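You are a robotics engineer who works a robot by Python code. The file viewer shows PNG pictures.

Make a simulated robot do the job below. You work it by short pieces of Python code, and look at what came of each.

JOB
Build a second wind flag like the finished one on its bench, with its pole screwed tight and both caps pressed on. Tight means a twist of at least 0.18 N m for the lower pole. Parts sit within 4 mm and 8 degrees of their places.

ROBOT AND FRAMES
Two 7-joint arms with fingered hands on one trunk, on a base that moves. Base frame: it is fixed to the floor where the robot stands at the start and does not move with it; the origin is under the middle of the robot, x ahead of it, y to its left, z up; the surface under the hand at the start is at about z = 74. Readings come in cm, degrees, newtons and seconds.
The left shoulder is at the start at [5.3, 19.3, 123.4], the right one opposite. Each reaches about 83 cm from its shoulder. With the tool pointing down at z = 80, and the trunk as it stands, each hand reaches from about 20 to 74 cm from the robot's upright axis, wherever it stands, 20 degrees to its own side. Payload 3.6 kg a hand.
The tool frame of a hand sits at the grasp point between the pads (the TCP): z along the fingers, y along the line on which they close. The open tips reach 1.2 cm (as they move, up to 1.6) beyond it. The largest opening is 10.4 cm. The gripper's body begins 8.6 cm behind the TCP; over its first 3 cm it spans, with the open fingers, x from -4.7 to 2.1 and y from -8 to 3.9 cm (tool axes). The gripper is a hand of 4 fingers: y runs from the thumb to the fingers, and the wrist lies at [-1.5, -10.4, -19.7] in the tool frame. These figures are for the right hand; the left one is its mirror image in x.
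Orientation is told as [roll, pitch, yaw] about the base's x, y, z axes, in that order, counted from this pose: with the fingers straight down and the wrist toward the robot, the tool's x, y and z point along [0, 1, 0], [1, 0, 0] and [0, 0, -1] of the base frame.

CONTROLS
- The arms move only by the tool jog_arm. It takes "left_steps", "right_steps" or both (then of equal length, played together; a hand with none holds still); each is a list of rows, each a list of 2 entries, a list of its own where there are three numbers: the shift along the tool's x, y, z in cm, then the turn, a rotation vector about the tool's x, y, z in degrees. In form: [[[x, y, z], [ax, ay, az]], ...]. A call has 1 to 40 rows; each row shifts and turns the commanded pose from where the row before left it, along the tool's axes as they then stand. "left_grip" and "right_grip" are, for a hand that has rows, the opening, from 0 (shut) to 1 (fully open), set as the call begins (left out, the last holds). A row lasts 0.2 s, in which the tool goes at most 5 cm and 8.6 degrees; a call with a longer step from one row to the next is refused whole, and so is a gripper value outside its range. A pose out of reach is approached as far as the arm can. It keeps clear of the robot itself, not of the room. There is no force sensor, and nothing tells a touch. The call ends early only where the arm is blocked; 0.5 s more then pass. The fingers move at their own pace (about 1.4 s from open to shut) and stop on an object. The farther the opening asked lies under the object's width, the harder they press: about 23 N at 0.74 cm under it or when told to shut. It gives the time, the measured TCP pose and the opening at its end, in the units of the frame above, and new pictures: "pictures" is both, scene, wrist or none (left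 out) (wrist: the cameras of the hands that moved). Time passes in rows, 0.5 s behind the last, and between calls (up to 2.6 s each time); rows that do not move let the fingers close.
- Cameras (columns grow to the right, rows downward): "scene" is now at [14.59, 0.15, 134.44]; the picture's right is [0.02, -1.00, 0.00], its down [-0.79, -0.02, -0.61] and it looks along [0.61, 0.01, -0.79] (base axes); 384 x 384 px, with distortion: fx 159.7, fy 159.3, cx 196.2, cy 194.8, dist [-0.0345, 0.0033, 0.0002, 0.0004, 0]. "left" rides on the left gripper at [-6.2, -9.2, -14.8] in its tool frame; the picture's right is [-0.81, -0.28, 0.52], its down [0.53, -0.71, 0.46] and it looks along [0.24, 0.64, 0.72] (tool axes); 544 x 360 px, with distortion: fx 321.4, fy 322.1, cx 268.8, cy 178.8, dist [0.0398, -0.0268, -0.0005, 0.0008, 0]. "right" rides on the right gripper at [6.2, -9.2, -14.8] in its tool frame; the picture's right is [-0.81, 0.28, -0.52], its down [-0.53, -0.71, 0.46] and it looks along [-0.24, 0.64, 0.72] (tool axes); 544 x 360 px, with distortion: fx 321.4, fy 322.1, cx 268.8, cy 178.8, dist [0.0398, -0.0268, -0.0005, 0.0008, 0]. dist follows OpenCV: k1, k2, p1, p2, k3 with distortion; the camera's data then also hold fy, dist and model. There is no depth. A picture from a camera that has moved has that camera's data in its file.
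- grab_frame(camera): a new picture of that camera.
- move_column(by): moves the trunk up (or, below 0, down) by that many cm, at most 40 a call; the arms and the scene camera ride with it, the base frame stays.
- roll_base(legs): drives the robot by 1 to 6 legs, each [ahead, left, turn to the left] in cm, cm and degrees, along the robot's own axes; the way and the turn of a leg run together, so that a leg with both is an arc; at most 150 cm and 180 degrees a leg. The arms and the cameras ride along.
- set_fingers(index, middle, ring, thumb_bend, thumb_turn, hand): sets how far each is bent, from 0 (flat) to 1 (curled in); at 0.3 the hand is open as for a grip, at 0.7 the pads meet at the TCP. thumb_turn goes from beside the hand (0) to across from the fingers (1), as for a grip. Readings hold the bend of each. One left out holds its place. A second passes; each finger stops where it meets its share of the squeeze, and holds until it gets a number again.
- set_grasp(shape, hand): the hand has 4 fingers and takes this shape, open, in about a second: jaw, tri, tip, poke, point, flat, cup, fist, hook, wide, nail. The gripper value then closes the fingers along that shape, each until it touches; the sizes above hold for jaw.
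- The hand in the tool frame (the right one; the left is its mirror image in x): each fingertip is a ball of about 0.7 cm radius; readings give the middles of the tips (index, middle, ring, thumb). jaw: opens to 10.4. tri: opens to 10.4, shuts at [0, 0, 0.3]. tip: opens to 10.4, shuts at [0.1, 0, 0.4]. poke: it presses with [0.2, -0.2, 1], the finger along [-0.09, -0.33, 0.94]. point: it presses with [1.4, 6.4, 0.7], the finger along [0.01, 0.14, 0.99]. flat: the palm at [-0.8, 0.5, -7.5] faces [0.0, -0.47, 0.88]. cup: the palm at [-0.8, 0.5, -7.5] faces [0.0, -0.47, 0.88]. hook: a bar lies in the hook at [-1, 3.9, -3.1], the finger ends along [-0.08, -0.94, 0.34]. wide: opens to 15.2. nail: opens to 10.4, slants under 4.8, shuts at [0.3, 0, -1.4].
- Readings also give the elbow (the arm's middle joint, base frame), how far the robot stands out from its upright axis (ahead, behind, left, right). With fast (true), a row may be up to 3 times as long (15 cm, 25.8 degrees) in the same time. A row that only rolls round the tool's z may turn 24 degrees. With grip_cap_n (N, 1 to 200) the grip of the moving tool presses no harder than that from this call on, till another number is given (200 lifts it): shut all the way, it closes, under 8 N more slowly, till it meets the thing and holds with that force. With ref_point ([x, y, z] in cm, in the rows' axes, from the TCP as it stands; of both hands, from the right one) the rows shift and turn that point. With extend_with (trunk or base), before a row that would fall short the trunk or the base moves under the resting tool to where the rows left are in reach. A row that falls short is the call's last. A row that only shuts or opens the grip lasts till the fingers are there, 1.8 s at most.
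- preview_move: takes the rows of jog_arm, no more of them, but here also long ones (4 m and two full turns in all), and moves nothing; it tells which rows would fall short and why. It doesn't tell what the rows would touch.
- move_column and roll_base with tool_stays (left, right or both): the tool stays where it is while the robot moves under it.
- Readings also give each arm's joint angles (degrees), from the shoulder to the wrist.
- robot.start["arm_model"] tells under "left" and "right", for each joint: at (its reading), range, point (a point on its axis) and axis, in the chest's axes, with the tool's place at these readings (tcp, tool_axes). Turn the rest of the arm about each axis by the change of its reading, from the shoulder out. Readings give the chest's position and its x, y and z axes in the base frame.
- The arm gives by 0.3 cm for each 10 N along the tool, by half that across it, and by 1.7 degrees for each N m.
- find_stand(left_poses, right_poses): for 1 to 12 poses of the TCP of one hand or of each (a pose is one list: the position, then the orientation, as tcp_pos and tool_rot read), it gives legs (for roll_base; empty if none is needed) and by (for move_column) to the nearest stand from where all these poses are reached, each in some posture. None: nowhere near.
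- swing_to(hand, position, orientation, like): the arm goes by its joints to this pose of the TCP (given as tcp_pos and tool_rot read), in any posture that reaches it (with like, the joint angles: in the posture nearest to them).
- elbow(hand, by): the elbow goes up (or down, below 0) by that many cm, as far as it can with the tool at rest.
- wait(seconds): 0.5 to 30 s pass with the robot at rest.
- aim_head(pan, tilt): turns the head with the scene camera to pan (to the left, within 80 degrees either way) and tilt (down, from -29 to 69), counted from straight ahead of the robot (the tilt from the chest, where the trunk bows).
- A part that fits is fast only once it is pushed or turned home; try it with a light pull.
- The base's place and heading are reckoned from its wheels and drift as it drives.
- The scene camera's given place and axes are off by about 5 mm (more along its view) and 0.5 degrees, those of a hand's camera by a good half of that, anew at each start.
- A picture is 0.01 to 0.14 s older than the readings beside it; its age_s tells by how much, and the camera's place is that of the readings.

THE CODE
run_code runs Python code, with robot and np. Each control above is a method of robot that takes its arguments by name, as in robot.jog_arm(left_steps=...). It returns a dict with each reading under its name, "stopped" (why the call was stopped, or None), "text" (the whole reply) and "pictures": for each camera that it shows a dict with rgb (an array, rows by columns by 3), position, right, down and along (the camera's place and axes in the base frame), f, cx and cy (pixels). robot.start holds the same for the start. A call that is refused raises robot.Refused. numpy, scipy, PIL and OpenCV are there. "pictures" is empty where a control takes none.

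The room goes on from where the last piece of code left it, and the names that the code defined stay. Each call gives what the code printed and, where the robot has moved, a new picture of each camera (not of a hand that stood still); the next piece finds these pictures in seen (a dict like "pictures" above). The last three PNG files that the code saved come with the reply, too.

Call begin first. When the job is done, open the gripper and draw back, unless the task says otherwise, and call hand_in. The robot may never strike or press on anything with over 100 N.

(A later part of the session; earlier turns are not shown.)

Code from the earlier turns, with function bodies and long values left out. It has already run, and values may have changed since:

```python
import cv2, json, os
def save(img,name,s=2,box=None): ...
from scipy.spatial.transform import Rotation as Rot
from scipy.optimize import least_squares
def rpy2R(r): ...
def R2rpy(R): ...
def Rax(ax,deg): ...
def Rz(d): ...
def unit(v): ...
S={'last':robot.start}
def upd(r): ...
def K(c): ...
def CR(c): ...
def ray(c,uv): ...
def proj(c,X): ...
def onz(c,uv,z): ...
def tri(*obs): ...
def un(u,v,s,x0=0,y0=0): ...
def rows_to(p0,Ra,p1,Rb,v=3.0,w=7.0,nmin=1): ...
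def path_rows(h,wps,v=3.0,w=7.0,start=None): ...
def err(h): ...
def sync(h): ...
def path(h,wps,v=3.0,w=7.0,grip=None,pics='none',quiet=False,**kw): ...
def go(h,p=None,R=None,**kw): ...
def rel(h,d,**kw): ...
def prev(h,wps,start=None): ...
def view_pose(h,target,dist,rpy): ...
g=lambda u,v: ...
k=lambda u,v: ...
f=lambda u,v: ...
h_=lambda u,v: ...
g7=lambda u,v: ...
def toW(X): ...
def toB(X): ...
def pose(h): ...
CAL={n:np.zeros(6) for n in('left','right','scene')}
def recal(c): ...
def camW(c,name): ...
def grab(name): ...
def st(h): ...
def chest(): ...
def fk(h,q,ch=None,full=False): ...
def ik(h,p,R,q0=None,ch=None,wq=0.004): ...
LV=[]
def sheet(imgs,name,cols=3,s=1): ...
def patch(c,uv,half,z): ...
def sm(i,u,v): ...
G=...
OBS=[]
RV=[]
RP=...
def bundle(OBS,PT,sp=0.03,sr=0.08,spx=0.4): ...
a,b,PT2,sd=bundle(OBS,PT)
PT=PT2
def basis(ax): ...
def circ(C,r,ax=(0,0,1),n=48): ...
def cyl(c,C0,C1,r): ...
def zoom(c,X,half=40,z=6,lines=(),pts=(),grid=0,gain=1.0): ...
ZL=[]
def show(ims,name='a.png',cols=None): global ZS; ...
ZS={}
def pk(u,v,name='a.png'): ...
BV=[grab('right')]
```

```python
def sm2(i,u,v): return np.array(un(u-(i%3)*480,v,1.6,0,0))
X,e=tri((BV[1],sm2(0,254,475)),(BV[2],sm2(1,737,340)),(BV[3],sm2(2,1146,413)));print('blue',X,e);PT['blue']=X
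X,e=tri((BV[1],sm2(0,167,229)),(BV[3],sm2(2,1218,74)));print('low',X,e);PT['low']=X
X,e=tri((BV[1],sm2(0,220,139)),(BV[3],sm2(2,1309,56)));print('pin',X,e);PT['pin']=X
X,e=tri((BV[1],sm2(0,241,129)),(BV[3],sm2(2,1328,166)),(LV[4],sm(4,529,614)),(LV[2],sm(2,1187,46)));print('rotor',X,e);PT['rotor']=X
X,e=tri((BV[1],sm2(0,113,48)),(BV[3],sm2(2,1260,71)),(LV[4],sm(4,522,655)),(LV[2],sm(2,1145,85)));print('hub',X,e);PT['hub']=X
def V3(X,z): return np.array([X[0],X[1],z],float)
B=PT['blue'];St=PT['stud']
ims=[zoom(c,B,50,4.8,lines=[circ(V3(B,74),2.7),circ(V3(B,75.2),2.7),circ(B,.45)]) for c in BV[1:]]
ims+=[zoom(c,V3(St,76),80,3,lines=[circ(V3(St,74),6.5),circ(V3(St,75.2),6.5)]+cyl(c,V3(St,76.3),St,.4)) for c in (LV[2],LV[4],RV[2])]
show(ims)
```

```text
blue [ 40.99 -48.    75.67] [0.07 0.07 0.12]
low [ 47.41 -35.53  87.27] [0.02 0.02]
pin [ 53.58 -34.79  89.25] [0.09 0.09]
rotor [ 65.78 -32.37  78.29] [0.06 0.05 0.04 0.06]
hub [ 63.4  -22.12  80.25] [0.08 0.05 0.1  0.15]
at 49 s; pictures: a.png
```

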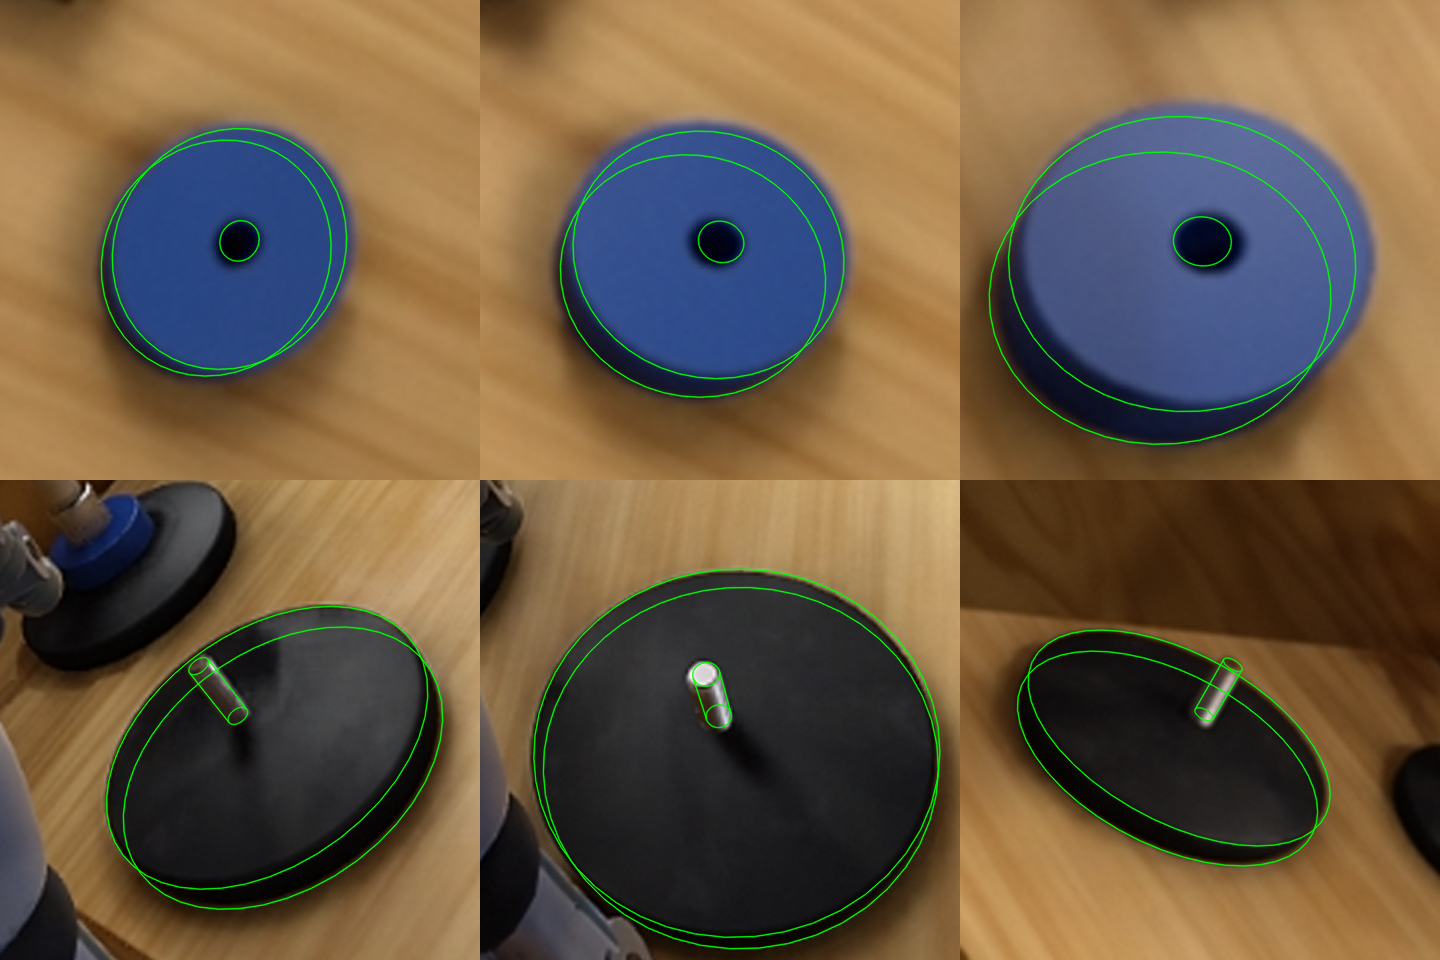

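```python
go('right',[41,-48,90],[0,0,0],quiet=True)
Z=[[[0,0,0],[0,0,0]]]
def grip(h,g,cap=None,n=1,quiet=False):
    kw={h+'_steps':Z*n,h+'_grip':g}
    if cap is not None: kw['grip_cap_n']=cap
    r=upd(robot.jog_arm(**kw))
    if not quiet: print('grip',g,'w',r[h+'_gripper_width'],'tips',r[h+'_fingertips'],'bend',r[h+'_bend'])
    return r
def shape(h,s):
    r=upd(robot.set_grasp(shape=s,hand=h)); return r
for s in('jaw','tri','tip','nail'):
    shape('right',s); print(s)
    for g_ in(1,.7,.5,.3,.2,.1,0): grip('right',g_)
    grip('right',1,quiet=True)
```

```text
jaw
grip 1 w 10.4 tips [[0.69, 5.75, 0.24], [-1.12, 5.94, 0.41], [-2.83, 5.93, -0.08], [-0.01, -5.9, 0.2]] bend [0.3, 0.3, 0.3, 0.3, 0.97]
grip 0.7 w 7.29 tips [[0.65, 4.38, 0.33], [-1.07, 4.4, 0.43], [-2.66, 4.32, -0.02], [-0.07, -4.42, 0.28]] bend [0.42, 0.42, 0.42, 0.43, 0.99]
grip 0.5 w 5.15 tips [[0.62, 3.35, 0.44], [-1.05, 3.31, 0.42], [-2.69, 3.44, -0.01], [0.01, -3.39, 0.26]] bend [0.5, 0.5, 0.5, 0.5, 1.0]
grip 0.3 w 3.11 tips [[0.56, 2.15, 0.44], [-1.07, 2.23, 0.38], [-2.71, 2.31, 0.02], [0.01, -2.0, 0.19]] bend [0.59, 0.59, 0.58, 0.58, 1.0]
grip 0.2 w 2.1 tips [[0.58, 1.56, 0.31], [-1.14, 1.74, 0.42], [-2.75, 1.79, -0.01], [-0.13, -1.47, 0.2]] bend [0.64, 0.62, 0.62, 0.62, 1.0]
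grip 0.1 w 1.12 tips [[0.59, 0.9, 0.31], [-1.09, 1.04, 0.33], [-2.8, 1.39, -0.02], [0.06, -0.7, 0.11]] bend [0.7, 0.68, 0.66, 0.65, 1.0]
grip 0 w 0.0 tips [[0.6, 0.21, 0.4], [-1.09, 0.31, 0.28], [-2.72, 0.36, 0.05], [-0.09, -0.58, 0.25]] bend [0.69, 0.71, 0.71, 0.7, 1.0]
tri
grip 1 w 9.75 tips [[0.82, 5.8, 0.31], [-0.81, 5.85, 0.34], [-2.55, -0.74, -5.52], [-0.04, -5.86, 0.19]] bend [0.3, 0.3, 0.95, 0.33, 0.97]
grip 0.7 w 7.44 tips [[0.82, 4.28, 0.37], [-0.89, 4.34, 0.43], [-2.55, -0.74, -5.52], [-0.01, -4.35, 0.35]] bend [0.42, 0.42, 0.95, 0.41, 0.99]
grip 0.5 w 5.12 tips [[0.83, 3.27, 0.42], [-0.94, 3.27, 0.38], [-2.55, -0.74, -5.52], [0.0, -3.42, 0.26]] bend [0.5, 0.5, 0.95, 0.5, 1.0]
grip 0.3 w 3.18 tips [[0.77, 2.31, 0.39], [-0.93, 2.33, 0.36], [-2.55, -0.74, -5.52], [-0.01, -2.41, 0.32]] bend [0.58, 0.58, 0.95, 0.58, 1.0]
grip 0.2 w 2.07 tips [[0.79, 1.45, 0.21], [-0.8, 1.56, 0.2], [-2.44, -0.58, -5.68], [0.16, -1.29, 0.24]] bend [0.64, 0.64, 0.96, 0.63, 1.0]
grip 0.1 w 1.14 tips [[0.82, 0.93, 0.32], [-0.89, 0.9, 0.2], [-2.48, -0.71, -5.72], [0.12, -0.64, -0.04]] bend [0.7, 0.7, 0.97, 0.65, 1.0]
grip 0 w 0.0 tips [[0.85, 0.33, 0.4], [-0.81, 0.38, 0.28], [-2.52, -0.71, -5.73], [0.05, -0.22, 0.21]] bend [0.71, 0.71, 0.96, 0.7, 1.0]
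tip
grip 1 w 10.4 tips [[0.06, 5.79, 0.28], [-0.96, -0.33, -4.67], [-2.6, -0.75, -5.6], [-0.02, -5.95, 0.15]] bend [0.3, 0.93, 0.95, 0.3, 0.97]
grip 0.7 w 6.34 tips [[0.09, 3.49, 0.46], [-0.91, -0.39, -4.91], [-2.56, -0.66, -5.71], [0.07, -3.71, 0.41]] bend [0.48, 0.94, 0.96, 0.44, 1.0]
grip 0.5 w 5.21 tips [[0.01, 3.27, 0.46], [-0.98, -0.41, -4.73], [-2.57, -0.75, -5.49], [0.03, -3.36, 0.28]] bend [0.5, 0.93, 0.95, 0.5, 1.0]
grip 0.3 w 3.07 tips [[0.0, 2.39, 0.47], [-0.98, -0.41, -4.73], [-2.43, -0.72, -5.58], [-0.06, -2.3, 0.32]] bend [0.57, 0.93, 0.95, 0.58, 1.0]
grip 0.2 w 1.96 tips [[-0.02, 1.65, 0.43], [-0.98, -0.41, -4.73], [-2.48, -0.65, -5.53], [0.08, -1.79, 0.23]] bend [0.61, 0.93, 0.95, 0.62, 1.0]
grip 0.1 w 0.96 tips [[0.14, 0.95, 0.35], [-0.98, -0.41, -4.73], [-2.48, -0.65, -5.53], [-0.05, -1.31, 0.31]] bend [0.67, 0.93, 0.95, 0.66, 1.0]
grip 0 w 0.0 tips [[0.16, 0.39, 0.36], [-0.89, -0.46, -4.84], [-2.46, -0.69, -5.62], [0.01, -0.47, 0.14]] bend [0.7, 0.94, 0.96, 0.7, 1.0]
nail
grip 1 w 9.2 tips [[0.03, 5.82, 0.13], [-0.89, -0.43, -4.69], [-2.51, -0.75, -5.57], [0.05, -5.92, 0.18]] bend [0.32, 0.93, 0.95, 0.33, 0.97]
grip 0.7 w 7.15 tips [[-0.02, 3.78, 0.52], [-0.89, -0.45, -4.94], [-2.47, -0.64, -5.67], [-0.03, -4.03, 0.37]] bend [0.45, 0.94, 0.96, 0.43, 1.0]
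grip 0.5 w 5.31 tips [[-0.02, 3.26, -1.11], [-0.87, -0.41, -4.75], [-2.45, -0.71, -5.47], [0.03, -3.37, -1.11]] bend [0.56, 0.93, 0.95, 0.38, 1.0]
grip 0.3 w 3.09 tips [[0.14, 2.18, -1.42], [-0.87, -0.41, -4.75], [-2.49, -0.73, -5.61], [0.19, -2.21, -1.48]] bend [0.71, 0.93, 0.95, 0.5, 1.0]
grip 0.2 w 2.12 tips [[0.34, 1.74, -1.37], [-0.87, -0.41, -4.75], [-2.48, -0.64, -5.5], [0.17, -1.94, -1.46]] bend [0.72, 0.93, 0.95, 0.5, 1.0]
grip 0.1 w 1.14 tips [[0.3, 1.34, -1.4], [-0.87, -0.41, -4.75], [-2.48, -0.64, -5.5], [0.32, -1.31, -1.53]] bend [0.74, 0.93, 0.95, 0.5, 1.0]
grip 0 w 0.01 tips [[0.37, 0.4, -1.34], [-0.87, -0.41, -4.75], [-2.48, -0.64, -5.5], [0.26, -0.74, -1.43]] bend [0.76, 0.93, 0.95, 0.52, 1.0]
at 100 s; pictures: scene, right
```

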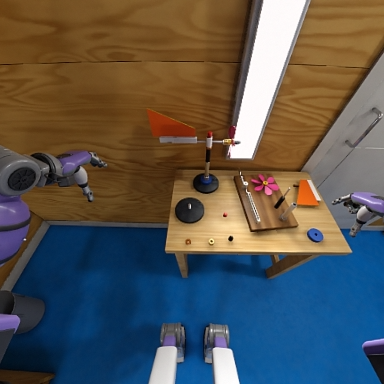

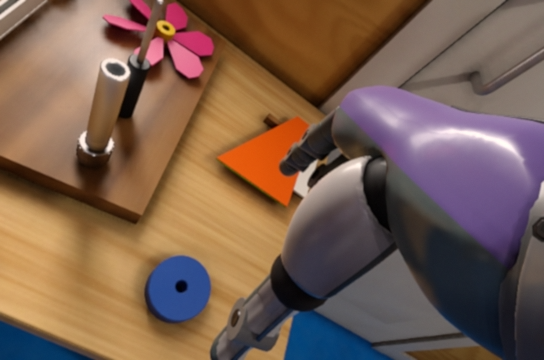

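```python
shape('right','tri'); grip('right',0.75,cap=12,quiet=True)
B=V3([41.0,-48.05],75.5)
go('right',V3(B,81),[0,0,0],quiet=True)
go('right',V3(B,75.5),[0,0,0],v=1.5)
c=grab('right'); show([zoom(c,B,100,4,lines=[circ(B,2.7)],pts=[pose('right')[0]])])
```

```text
r t 107.2 p [ 40.93 -48.11  75.46] rpy [-0.1  0.  -0.2] w 7.72 err [-0.07 -0.06 -0.04] [-0.1  0.  -0.2] J [ 13  35  21  84  50 -54 -25]
at 107 s; pictures: scene, right, a.png
```

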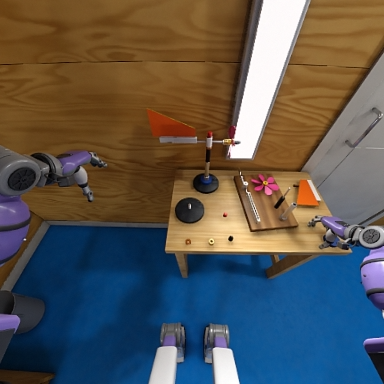

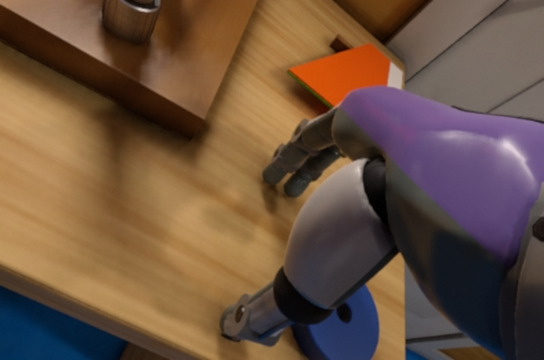

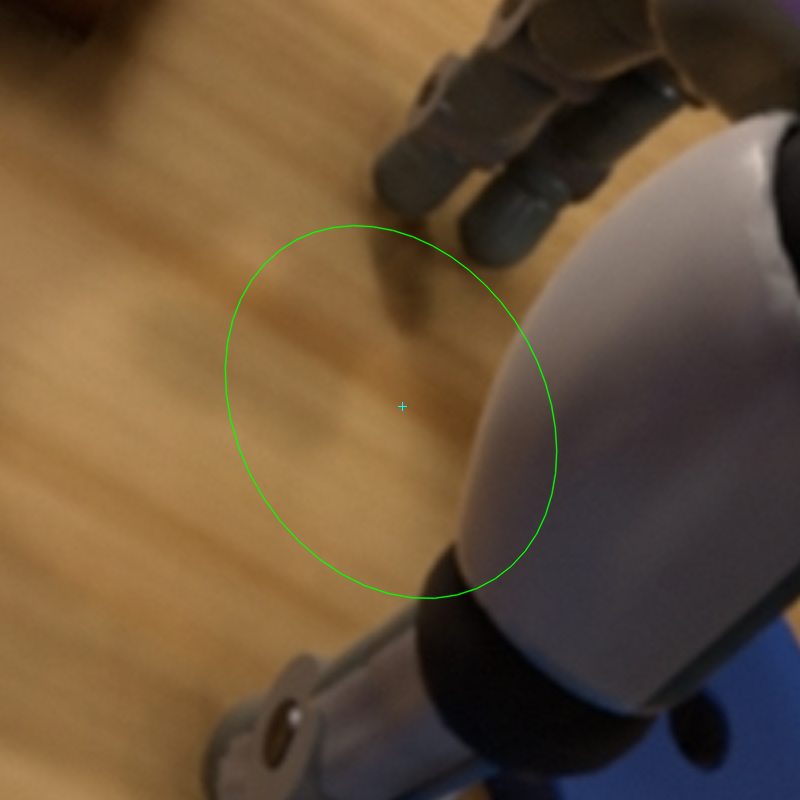

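```python
print('now',onz(c,(345,313),75.5), c['position'], c['along'])
print([onz(cc,uv,75.6) for cc,uv in [(BV[1],sm2(0,254,475)),(BV[2],sm2(1,737,340)),(BV[3],sm2(2,1146,413))]])
print(S['last']['text'])
print(os.listdir('pics')[-8:])
save(seen['scene']['rgb'],'a.png',7,(250,170,384,280))
```

```text
now [ 38.89 -53.99  75.5 ] [ 31.47 -41.95  89.79] [ 0.64 -0.25 -0.72]
[array([ 40.94, -48.02,  75.6 ]), array([ 40.98, -47.95,  75.6 ]), array([ 41.14, -48.01,  75.6 ])]
clock: 107.2
left_tcp_pos: [35.38, 49.92, 99.95]
left_tool_rot: [0.0, -10.2, 16.7]
left_gripper_width: 10.36
left_shape: jaw
left_bend: [0.3, 0.3, 0.3, 0.3, 0.97]
left_fingertips: [[-0.6, 5.78, 0.35], [1.1, 5.86, 0.42], [2.84, 5.96, -0.01], [0.05, -5.86, 0.21]]
left_joint angles: [26.7, 45.6, 5.9, 131.0, 36.9, -83.1, 24.8]
left_elbow: [-2.3, 50.88, 102.23]
right_tcp_pos: [52.97, -26.41, 75.46]
right_tool_rot: [-0.1, 0.0, 16.4]
right_gripper_width: 7.72
right_shape: tri
right_bend: [0.4, 0.4, 0.95, 0.41, 0.99]
right_fingertips: [[0.96, 4.61, 0.38], [-0.86, 4.68, 0.4], [-2.48, -0.64, -5.5], [-0.04, -4.72, 0.37]]
right_joint angles: [13.1, 34.8, 20.7, 83.9, 50.3, -54.1, -25.3]
right_elbow: [14.7, -27.16, 98.52]
right joints allow a turn about the tool's z of: [170.0, -80.0]
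trunk travel left (down, up): [-46.2, 7.4]
robot x, y, heading: [-0.07, 8.11, 16.6]
stands out: [53.3, 26.0, 49.5, 55.1]
chest position: [3.2, 8.99, 124.09]
chest axes: [[0.8906, 0.2657, -0.369], [-0.2859, 0.9583, 0.0], [0.3536, 0.1055, 0.9294]]
head pan, tilt: [1.1, 52.5]
['003_left.png', '021_left.png', '107_right.json', '026_left.png', '001_scene.json', '046_right.json', '000_right.json', '019_scene.png']
at 107 s; pictures: a.png
```

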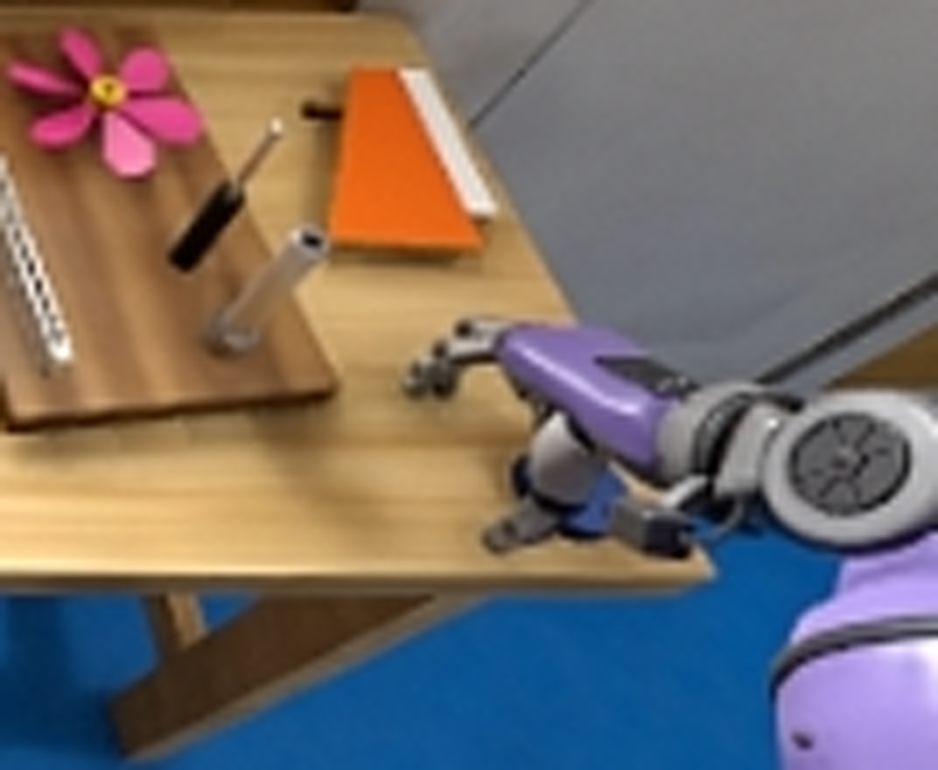

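```python
fs=sorted(os.listdir('pics')); print(fs[-24:])
for fn in [f_ for f_ in fs if f_.endswith('right.json')][-5:]:
    d=json.load(open('pics/'+fn)); print(fn,{k_:v for k_,v in d.items() if k_ in('position','along','age_s')})
rel('right',[0,0,14.5],v=2)
c2=grab('right'); s2=grab('scene')
save(c2['rgb'],'a.png',2.5)
```

```text
['060_right.json', '060_right.png', '062_right.json', '062_right.png', '063_left.json', '063_left.png', '063_right.json', '063_right.png', '063_scene.json', '063_scene.png', '101_left.json', '101_left.png', '101_right.json', '101_right.png', '101_scene.json', '101_scene.png', '106_right.json', '106_right.png', '107_left.json', '107_left.png', '107_right.json', '107_right.png', '107_scene.json', '107_scene.png']
062_right.json {'position': [43.28, -38.53, 100.91], 'along': [0.6934, 0.4843, -0.5335], 'age_s': 0.024}
063_right.json {'position': [43.28, -38.53, 100.91], 'along': [0.6934, 0.4843, -0.5335], 'age_s': 0.024}
101_right.json {'position': [42.28, -23.01, 104.93], 'along': [0.6892, -0.0532, -0.7226], 'age_s': 0.047}
106_right.json {'position': [42.29, -22.96, 90.19], 'along': [0.6875, -0.0537, -0.7242], 'age_s': 0.035}
107_right.json {'position': [42.29, -22.96, 90.19], 'along': [0.6875, -0.0537, -0.7242], 'age_s': 0.035}
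r t 109.2 p [ 40.89 -48.08  90.08] rpy [-0.3 -0.1 -0.2] w 7.72 err [-0.11 -0.03  0.08] [-0.3 -0.1 -0.2] J [ 11  44  30 103  53 -73 -11]
at 109 s; pictures: scene, right, a.png
```

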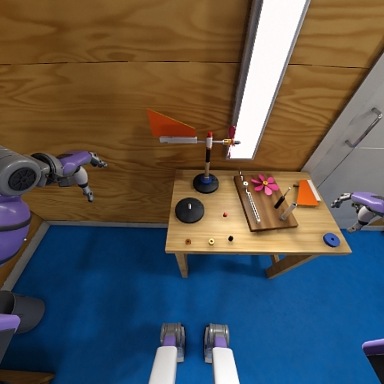

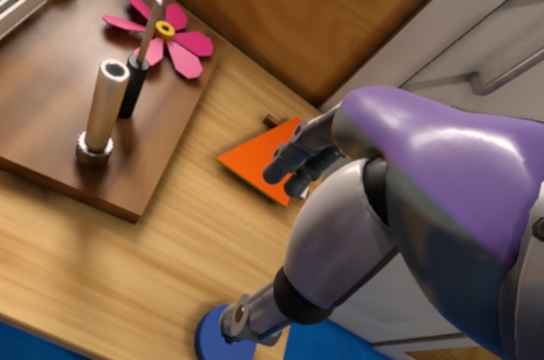

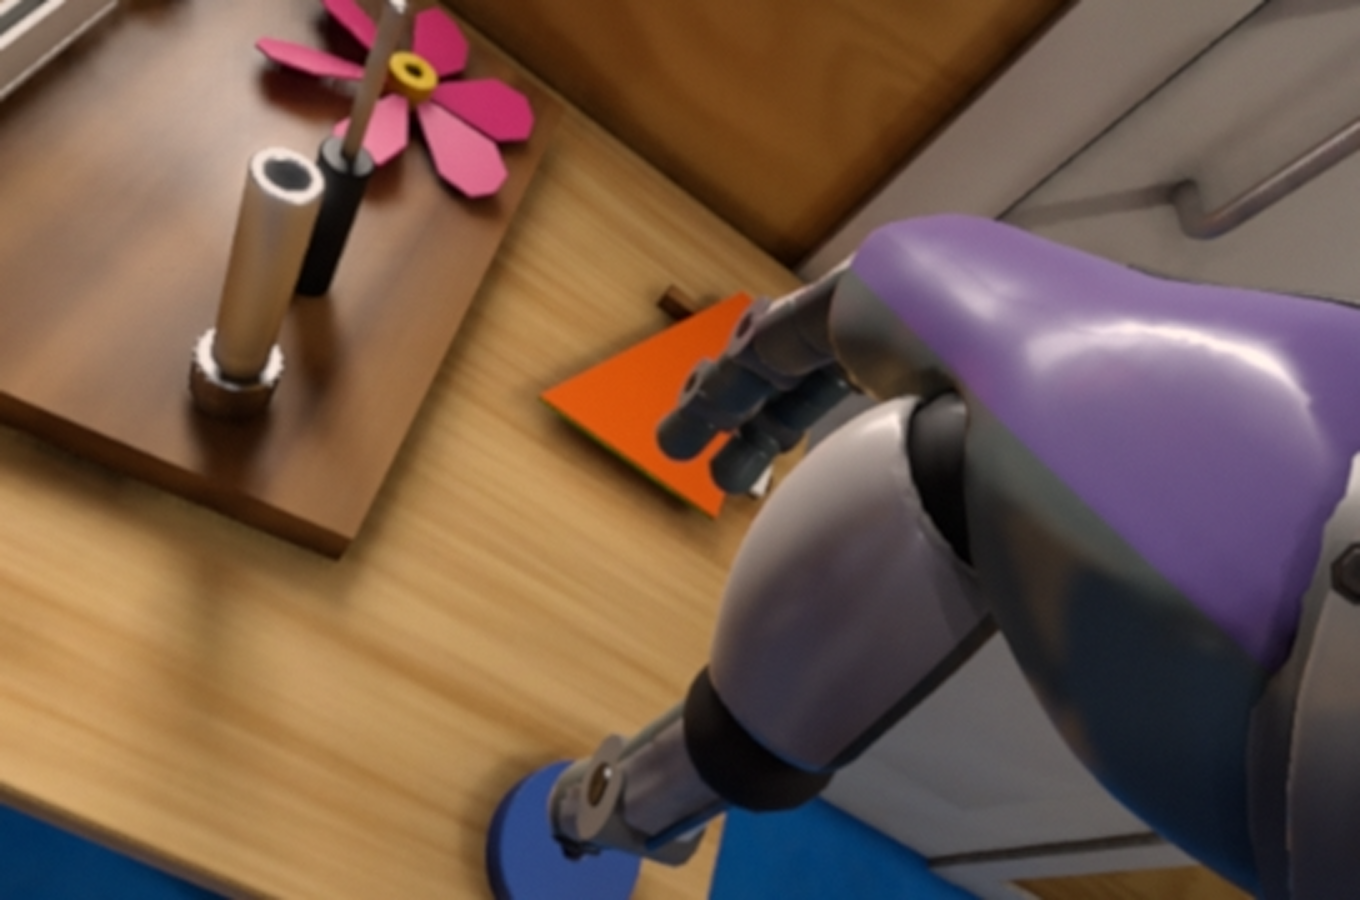

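```python
go('right',[35,-58,88],[0,0,-10],quiet=True); c3=grab('right')
B=np.array([38.9,-54,75.55])
go('right',V3(B,82),[0,0,0],quiet=True); c4=grab('right')
show([zoom(cc,B,80,3,lines=[circ(B,2.75),circ(B,.5),circ(V3(B,74),2.75)]) for cc in(c,c3,c4)])
```

```text
at 112 s; pictures: scene, right, a.png
```

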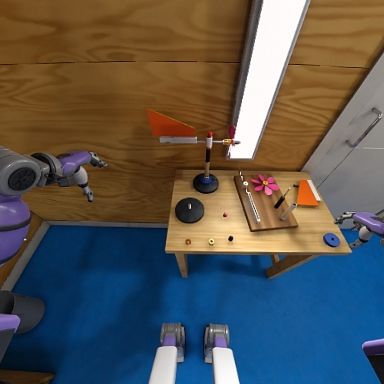

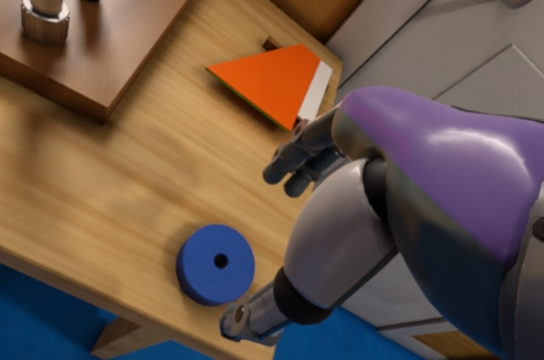

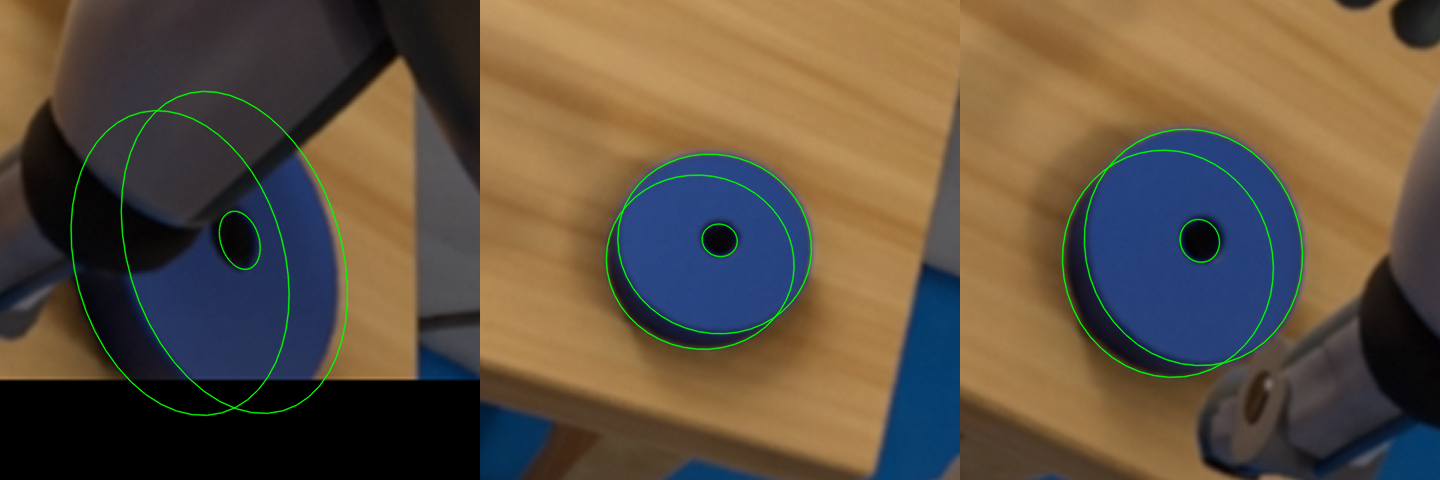

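```python
go('right',V3(B,78.5),[0,0,0],v=1.5,quiet=True); c3=grab('right')
go('right',V3(B,75.5),[0,0,0],v=1.0); c4=grab('right')
show([zoom(cc,B,100,3,lines=[circ(B,2.7),circ(B,.5)]) for cc in(c3,c4)])
```

```text
r t 113.6 p [ 38.89 -54.18  75.42] rpy [-0.1  0.1 -0. ] w 7.72 err [-0.01 -0.18 -0.08] [-0.1  0.1  0. ] J [ 15  38  27  73  59 -55 -38]
at 114 s; pictures: scene, right, a.png
```

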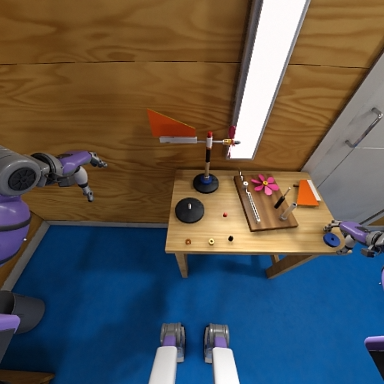

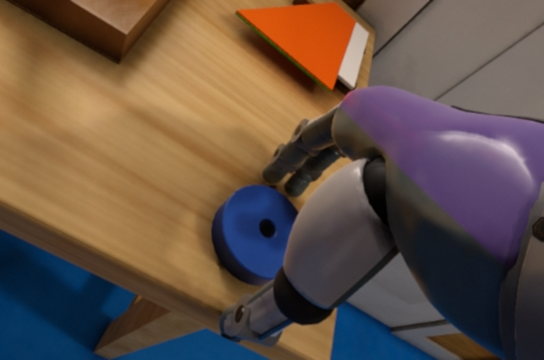

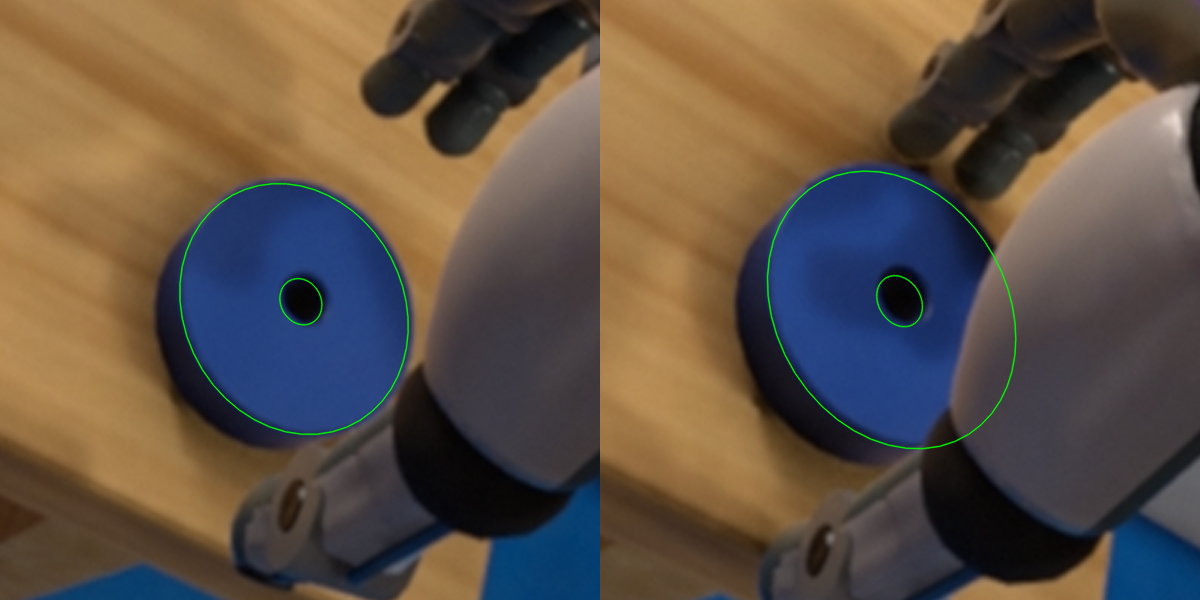

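```python
grip('right',0,cap=12); st('right'); c3=grab('right')
rel('right',[0,0,6],v=1.0); c4=grab('right'); print(S['last']['right_fingertips'])
def T2W(h,x,c=None):
    p,R=pose(h) if c is None else c['tcp'][h]; return p+R@np.array(x,float)
def W2T(h,X,c=None):
    p,R=pose(h) if c is None else c['tcp'][h]; return R.T@(np.array(X,float)-p)
show([zoom(cc,T2W('right',[0,0,0],cc),100,3,lines=[circ(T2W('right',[0,0,-0.1],cc),2.7),circ(T2W('right',[0,0,-0.1],cc),.5)]) for cc in(c3,c4)])
```

```text
grip 0 w 4.87 tips [[0.87, 3.26, 0.4], [-0.92, 3.17, 0.42], [-2.54, -0.67, -5.97], [0.08, -3.06, 0.3]] bend [0.5, 0.51, 0.98, 0.52, 1.0]
r t 115.5 p [ 38.86 -54.15  75.39] rpy [ 0.   0.1 -0.1] w 4.87 err [-0.04 -0.15 -0.11] [ 0.   0.1 -0.1] J [ 14  38  27  74  59 -55 -38]
r t 117.2 p [ 38.8  -54.01  81.44] rpy [ 0.   0.2 -0.1] w 4.81 err [-0.1  -0.01 -0.06] [ 0.   0.2 -0.1] J [ 11  40  31  84  58 -63 -31]
[[0.87, 3.26, 0.4], [-0.92, 3.17, 0.42], [-2.53, -0.45, -6.59], [0.07, -3.1, 0.33]]
at 117 s; pictures: scene, right, a.png
```

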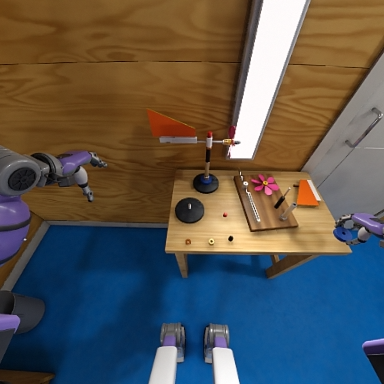

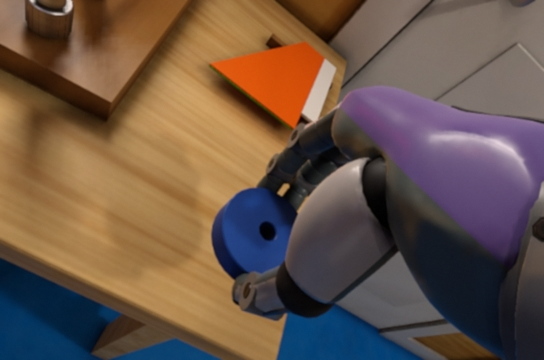

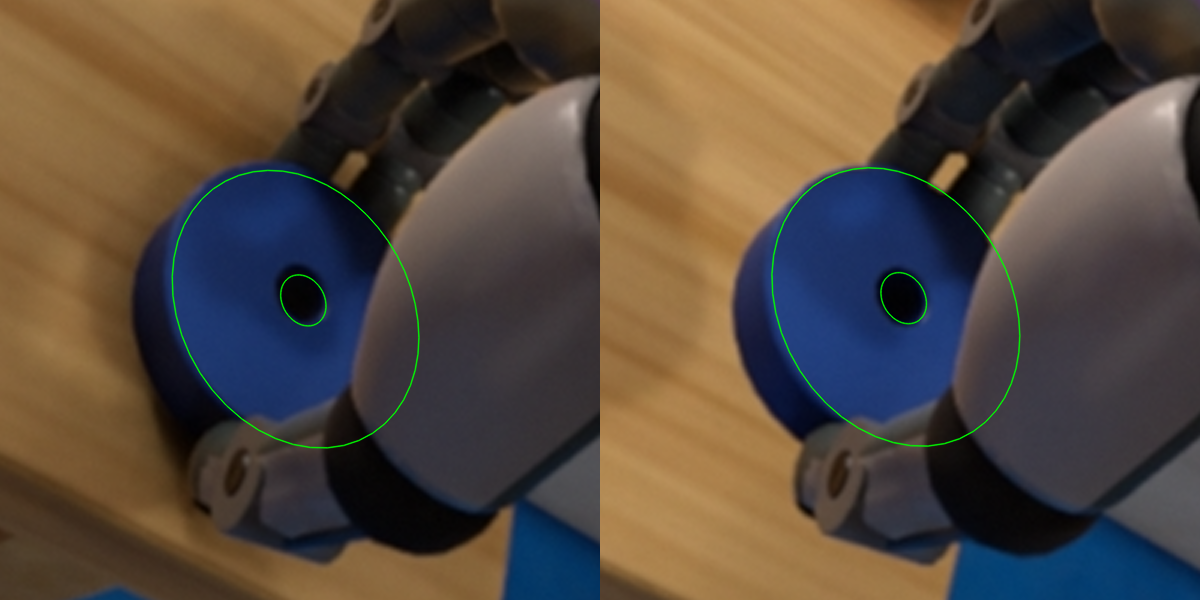

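```python
def body(h,p,R,tips=None,q=None):
    m=np.array([1,1,1.]) if h=='right' else np.array([-1,1,1.])
    tips=np.array(S['last'][h+'_fingertips'] if tips is None else tips)
    segs=[([-1.5,-10.4,-19.7],[-1.4,-7,-15],4.5),([-1.3,-6,-14],[-1.2,0.5,-8.5],3.6),([6.2,-9.2,-15],[3,-10,-18],2.8)]
    segs=[(np.array(a)*m,np.array(b)*m,r) for a,b,r in segs]
    for t in tips[:3]:
        k0=np.array([t[0],2.5,-7.3]); k1=np.array([t[0],max(t[1]+1.2,3.2),-3.5]); segs+=[(k0,k1,1.1),(k1,t,0.9)]
    t=tips[3]; k0=np.array([0.5,-4.5,-9])*m; k1=np.array([0,min(t[1]-1.5,-3),-3.5]); segs+=[(k0,k1,1.9),(k1,t,1.0)]
    out=[]
    for a,b,r in segs:
        for s_ in np.linspace(0,1,5): out.append(np.r_[p+R@(a+(b-a)*s_),r])
    if q is not None:
        J=fk(h,q,full=True)[2]
        for s_ in np.linspace(0,1,8): out.append(np.r_[J[5]+(J[3]-J[5])*s_,4.5+2*min(1,2*s_)])
    return np.array(out)
def gap(A,B): return (np.linalg.norm(A[:,None,:3]-B[None,:,:3],axis=2)-A[:,None,3]-B[None,:,3]).min()
def segpts(a,b,r,n=12): return np.array([np.r_[np.array(a)+(np.array(b)-np.array(a))*s_,r] for s_ in np.linspace(0,1,n)])
OBST={'model':np.vstack([segpts([68,-4.3,75],[68,-4.3,102],1.1,20),segpts([67.7,-15.8,99],[67.3,15,99],1,25),segpts([67.6,1,103.5],[67.3,19,109.5],.5),segpts([67.3,17,100],[67.3,19,109.5],.5),segpts([67.5,5,102],[67.3,16,104],2),circ([67.7,-12.8,99],5,(0,1,0),16)[:,[0,1,2,2]]*[1,1,1,0]+[0,0,0,.8]]),
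      'wall':np.array([[175,y,z,100] for y in range(-60,61,20) for z in range(70,131,20)],float)}
OBST['base']=np.vstack([segpts(V3(St,76),V3(St,79),.5,4),np.c_[circ(V3(St,74.6),5.8,n=24),np.full(25,.7)],np.c_[circ(V3(St,75),3,n=12),np.full(13,.9)]])
def check(h,p,R,other=None,q0=None,tips=None):
    if np.shape(R)==(3,): R=rpy2R(R)
    p=np.array(p,float); o='left' if h=='right' else 'right'
    q,e=ik(h,p,R,q0); A=body(h,p,R,tips,q)
    if other is None: Bo=body(o,*pose(o),None,S['last'][o+'_joint angles'])
    else:
        Ro=rpy2R(other[1]) if np.shape(other[1])==(3,) else other[1]; Bo=body(o,np.array(other[0],float),Ro,None,ik(o,np.array(other[0],float),Ro)[0])
    ont=(A[:,0]>33)&(A[:,1]<14)&(A[:,1]>-62)
    print(h[0],p,'q',q.round(0).astype(int),'e%.2f'%e,'other%.1f'%gap(A,Bo),'table%.1f'%((A[ont,2]-A[ont,3]).min()-74 if ont.any() else 99),{k_:round(gap(A,v),1) for k_,v in OBST.items()})
    return q
path('right',[(V3(B,96),None),([46,-15,96],[0,0,20]),(V3(St,90),[0,0,35]),(V3(St,82),None)],v=2.5)
check('right',*pose('right'))
for o,d in [([0,-45,-70],28),([0,-45,-30],28),([0,-45,-90],28),([0,-45,-50],26)]:
    check('left',*view_pose('left',V3(St,79),d,o))
```

```text
r t 124.7 p [52.21  3.28 81.66] rpy [-0.2 -0.1 34.9] w 4.78 err [ 0.04  0.   -0.34] [-0.1 -0.2 -0.1] J [ 54  12 -48  87  24 -64  13]
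r [52.21  3.28 81.66] q [ 54  12 -48  87  24 -65  13] e0.00 other21.7 table6.3 {'model': np.float64(11.6), 'wall': np.float64(17.8), 'base': np.float64(2.3)}
l [56.82 15.51 82.52] q [  61   11   22   30   76  -89 -110] e0.04 other3.4 table11.5 {'model': np.float64(9.2), 'wall': np.float64(13.5), 'base': np.float64(9.5)}
l [47.87 15.64 82.52] q [ 16  42 -28 100  19   7  14] e0.01 other5.6 table11.5 {'model': np.float64(16.1), 'wall': np.float64(21.3), 'base': np.float64(9.5)}
l [60.72 13.18 82.52] q [  76   11   21   11   63  -94 -118] e6.27 other3.5 table11.5 {'model': np.float64(7.5), 'wall': np.float64(8.4), 'base': np.float64(9.5)}
l [53.46 14.78 81.99] q [ 33   4  19  74  83 -69 -91] e0.01 other2.6 table10.9 {'model': np.float64(11.7), 'wall': np.float64(16.0), 'base': np.float64(7.7)}
at 125 s; pictures: scene, right
```

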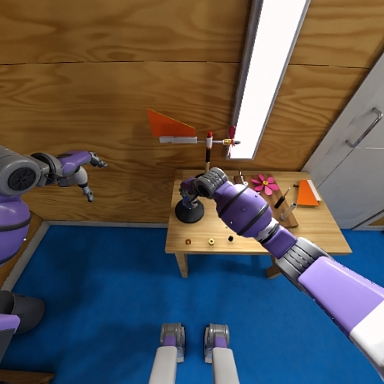

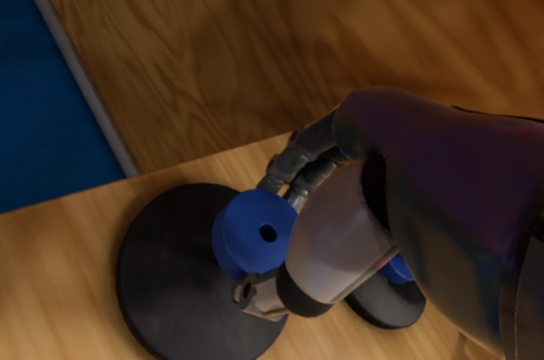

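```python
OBL=view_pose('left',V3(St,79),28,[0,-45,-30])
path('left',[([46,26,88],[0,-35,-20]),OBL],v=2.5)
cl=grab('left'); cr=grab('right'); print(cl['position'])
def discl(c,top,ax,r=2.7,hh=1.55): return cyl(c,top,top+ax*hh,r)+[circ(top,.5,ax)]
top=T2W('right',[0.05,0.05,-0.1]); ax=pose('right')[1][:,2]
show([zoom(cl,St,60,6,lines=discl(cl,top,ax)+cyl(cl,V3(St,76.1),St,.4)),zoom(cr,top,60,6,lines=discl(cr,top,ax)+cyl(cr,V3(St,76.1),St,.4))])
```

```text
l t 127.5 p [47.8  15.88 82.61] rpy [  0.5 -45.  -30.3] w 10.36 err [-0.07  0.24  0.09] [ 0.3 -0.2  0.1] J [ 19  45 -33 100  48  10 -11]
[29.75 19.16 86.47]
at 127 s; pictures: scene, left, a.png
```

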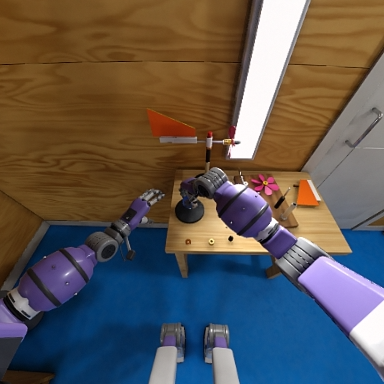

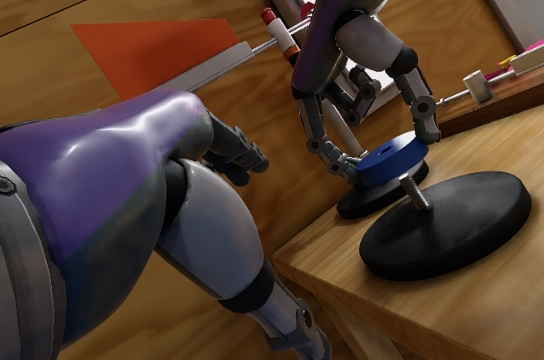

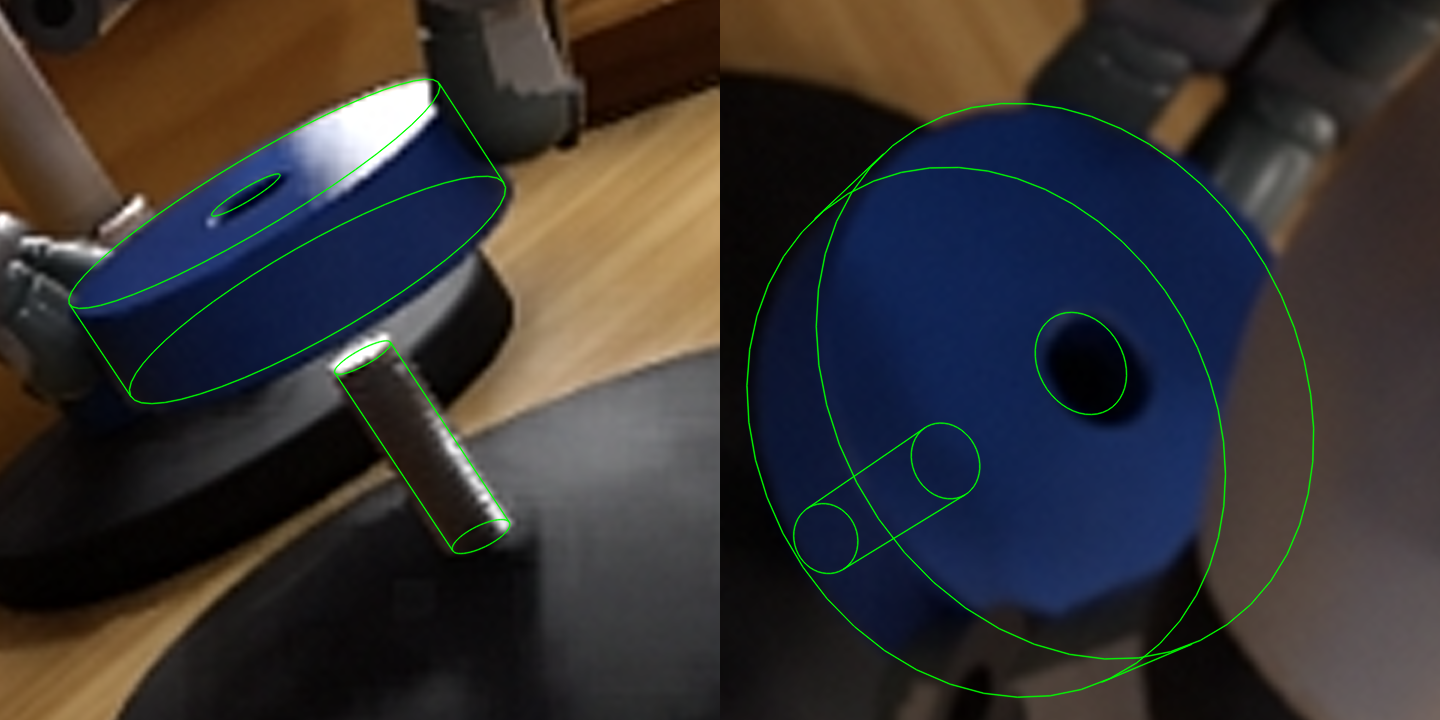

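```python
X,e=tri(pk(245,199),pk(1097,370)); print(X,e,W2T('right',X))
d=V3(St-X,0); print(d)
rel('right',d,quiet=True)
for i in range(4):
    rel('right',[0,0,-0.5],v=0.5); print(S['last']['right_fingertips'])
cl=grab('left'); cr=grab('right')
hb=W2T('right',X,cl) if False else None
show([zoom(cl,St,60,5),zoom(cr,T2W('right',[0,0,0]),60,5)])
```

```text
[52.45  3.23 81.66] [0.01 0.01] [-0.17  0.15  0.  ]
[-0.28  0.04  0.  ]
r t 128.6 p [51.97  3.3  81.23] rpy [ 0.2  0.3 34.9] w 4.78 err [ 0.07 -0.02 -0.27] [-0.   0.4 -0.1] J [ 54  12 -48  87  24 -64  13]
[[0.92, 3.18, 0.38], [-0.92, 3.17, 0.42], [-2.49, -0.46, -6.48], [0.07, -3.1, 0.33]]
r t 129.1 p [51.94  3.35 80.66] rpy [ 0.1  0.3 34.9] w 4.78 err [ 0.04  0.03 -0.34] [-0.1  0.3 -0.1] J [ 54  12 -48  86  24 -63  13]
[[0.92, 3.18, 0.38], [-0.92, 3.17, 0.42], [-2.49, -0.46, -6.48], [0.07, -3.1, 0.33]]
r t 129.8 p [52.09  3.26 80.26] rpy [ 0.1  0.3 34.9] w 4.78 err [ 0.2  -0.06 -0.24] [-0.1  0.3 -0.1] J [ 54  12 -48  85  24 -63  12]
[[0.92, 3.18, 0.38], [-0.92, 3.17, 0.42], [-2.49, -0.46, -6.48], [0.07, -3.1, 0.33]]
r t 130.4 p [52.01  3.27 79.75] rpy [-0.   0.3 34.8] w 4.69 err [ 0.11 -0.05 -0.25] [-0.2  0.2 -0.2] J [ 54  12 -48  84  24 -62  12]
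[[0.92, 3.18, 0.38], [-0.92, 3.17, 0.42], [-2.49, -0.46, -6.48], [0.07, -3.1, 0.33]]
at 130 s; pictures: scene, right, a.png
```

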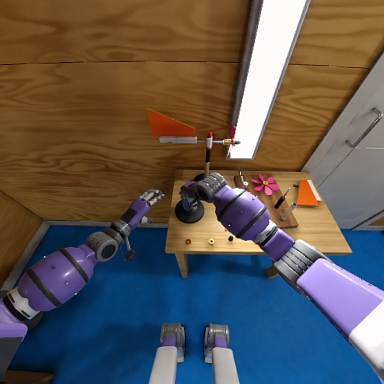

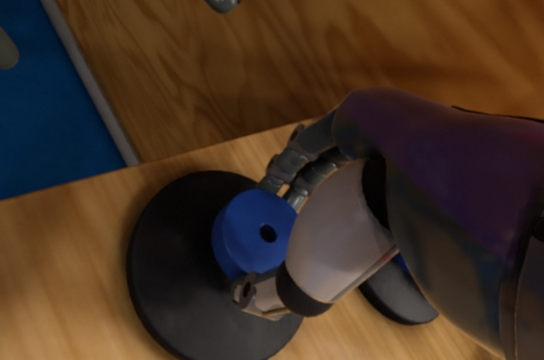

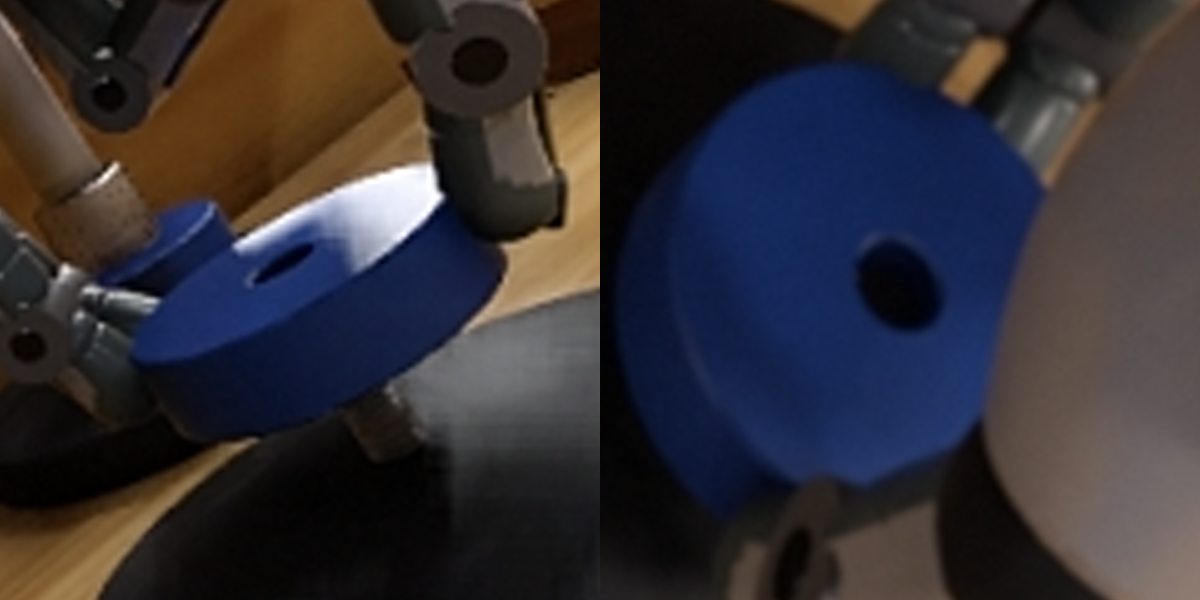

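```python
for dz in (0.7,0.6,0.4,0.3,0.2):
    rel('right',[0,0,-dz],v=0.5); print(S['last']['right_fingertips'])
cl=grab('left'); cr=grab('right')
show([zoom(cl,St,60,5),zoom(cr,T2W('right',[0,0,0]),60,5)])
```

```text
r t 131.1 p [52.12  3.19 79.16] rpy [-0.   0.3 34.8] w 4.61 err [ 0.23 -0.13 -0.14] [-0.2  0.2 -0.2] J [ 53  12 -49  83  24 -61  12]
[[0.92, 3.18, 0.38], [-0.92, 3.17, 0.42], [-2.49, -0.46, -6.48], [0.1, -3.08, 0.34]]
r t 131.8 p [52.02  3.2  78.53] rpy [-0.   0.3 34.8] w 4.61 err [ 0.12 -0.12 -0.17] [-0.2  0.2 -0.2] J [ 53  12 -49  82  23 -60  12]
[[0.92, 3.18, 0.38], [-0.92, 3.17, 0.42], [-2.49, -0.46, -6.48], [0.1, -3.08, 0.34]]
r t 132.3 p [52.04  3.26 77.96] rpy [-0.   0.3 34.8] w 4.61 err [ 0.14 -0.06 -0.34] [-0.2  0.2 -0.2] J [ 53  11 -49  82  23 -59  12]
[[0.92, 3.18, 0.38], [-0.91, 3.22, 0.48], [-2.49, -0.46, -6.48], [0.07, -3.11, 0.37]]
r t 132.8 p [52.03  3.14 77.88] rpy [-0.   0.3 34.8] w 4.61 err [ 0.14 -0.18 -0.12] [-0.2  0.2 -0.2] J [ 53  11 -49  81  23 -59  11]
[[0.92, 3.18, 0.38], [-0.91, 3.22, 0.48], [-2.49, -0.46, -6.48], [0.07, -3.11, 0.37]]
r t 133.2 p [52.01  3.15 77.75] rpy [-0.   0.3 34.8] w 4.61 err [ 0.11 -0.17 -0.05] [-0.2  0.2 -0.2] J [ 53  11 -49  81  23 -58  11]
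[[0.92, 3.18, 0.38], [-0.95, 3.3, 0.38], [-2.49, -0.46, -6.48], [0.07, -3.11, 0.37]]
at 133 s; pictures: scene, right, a.png
```

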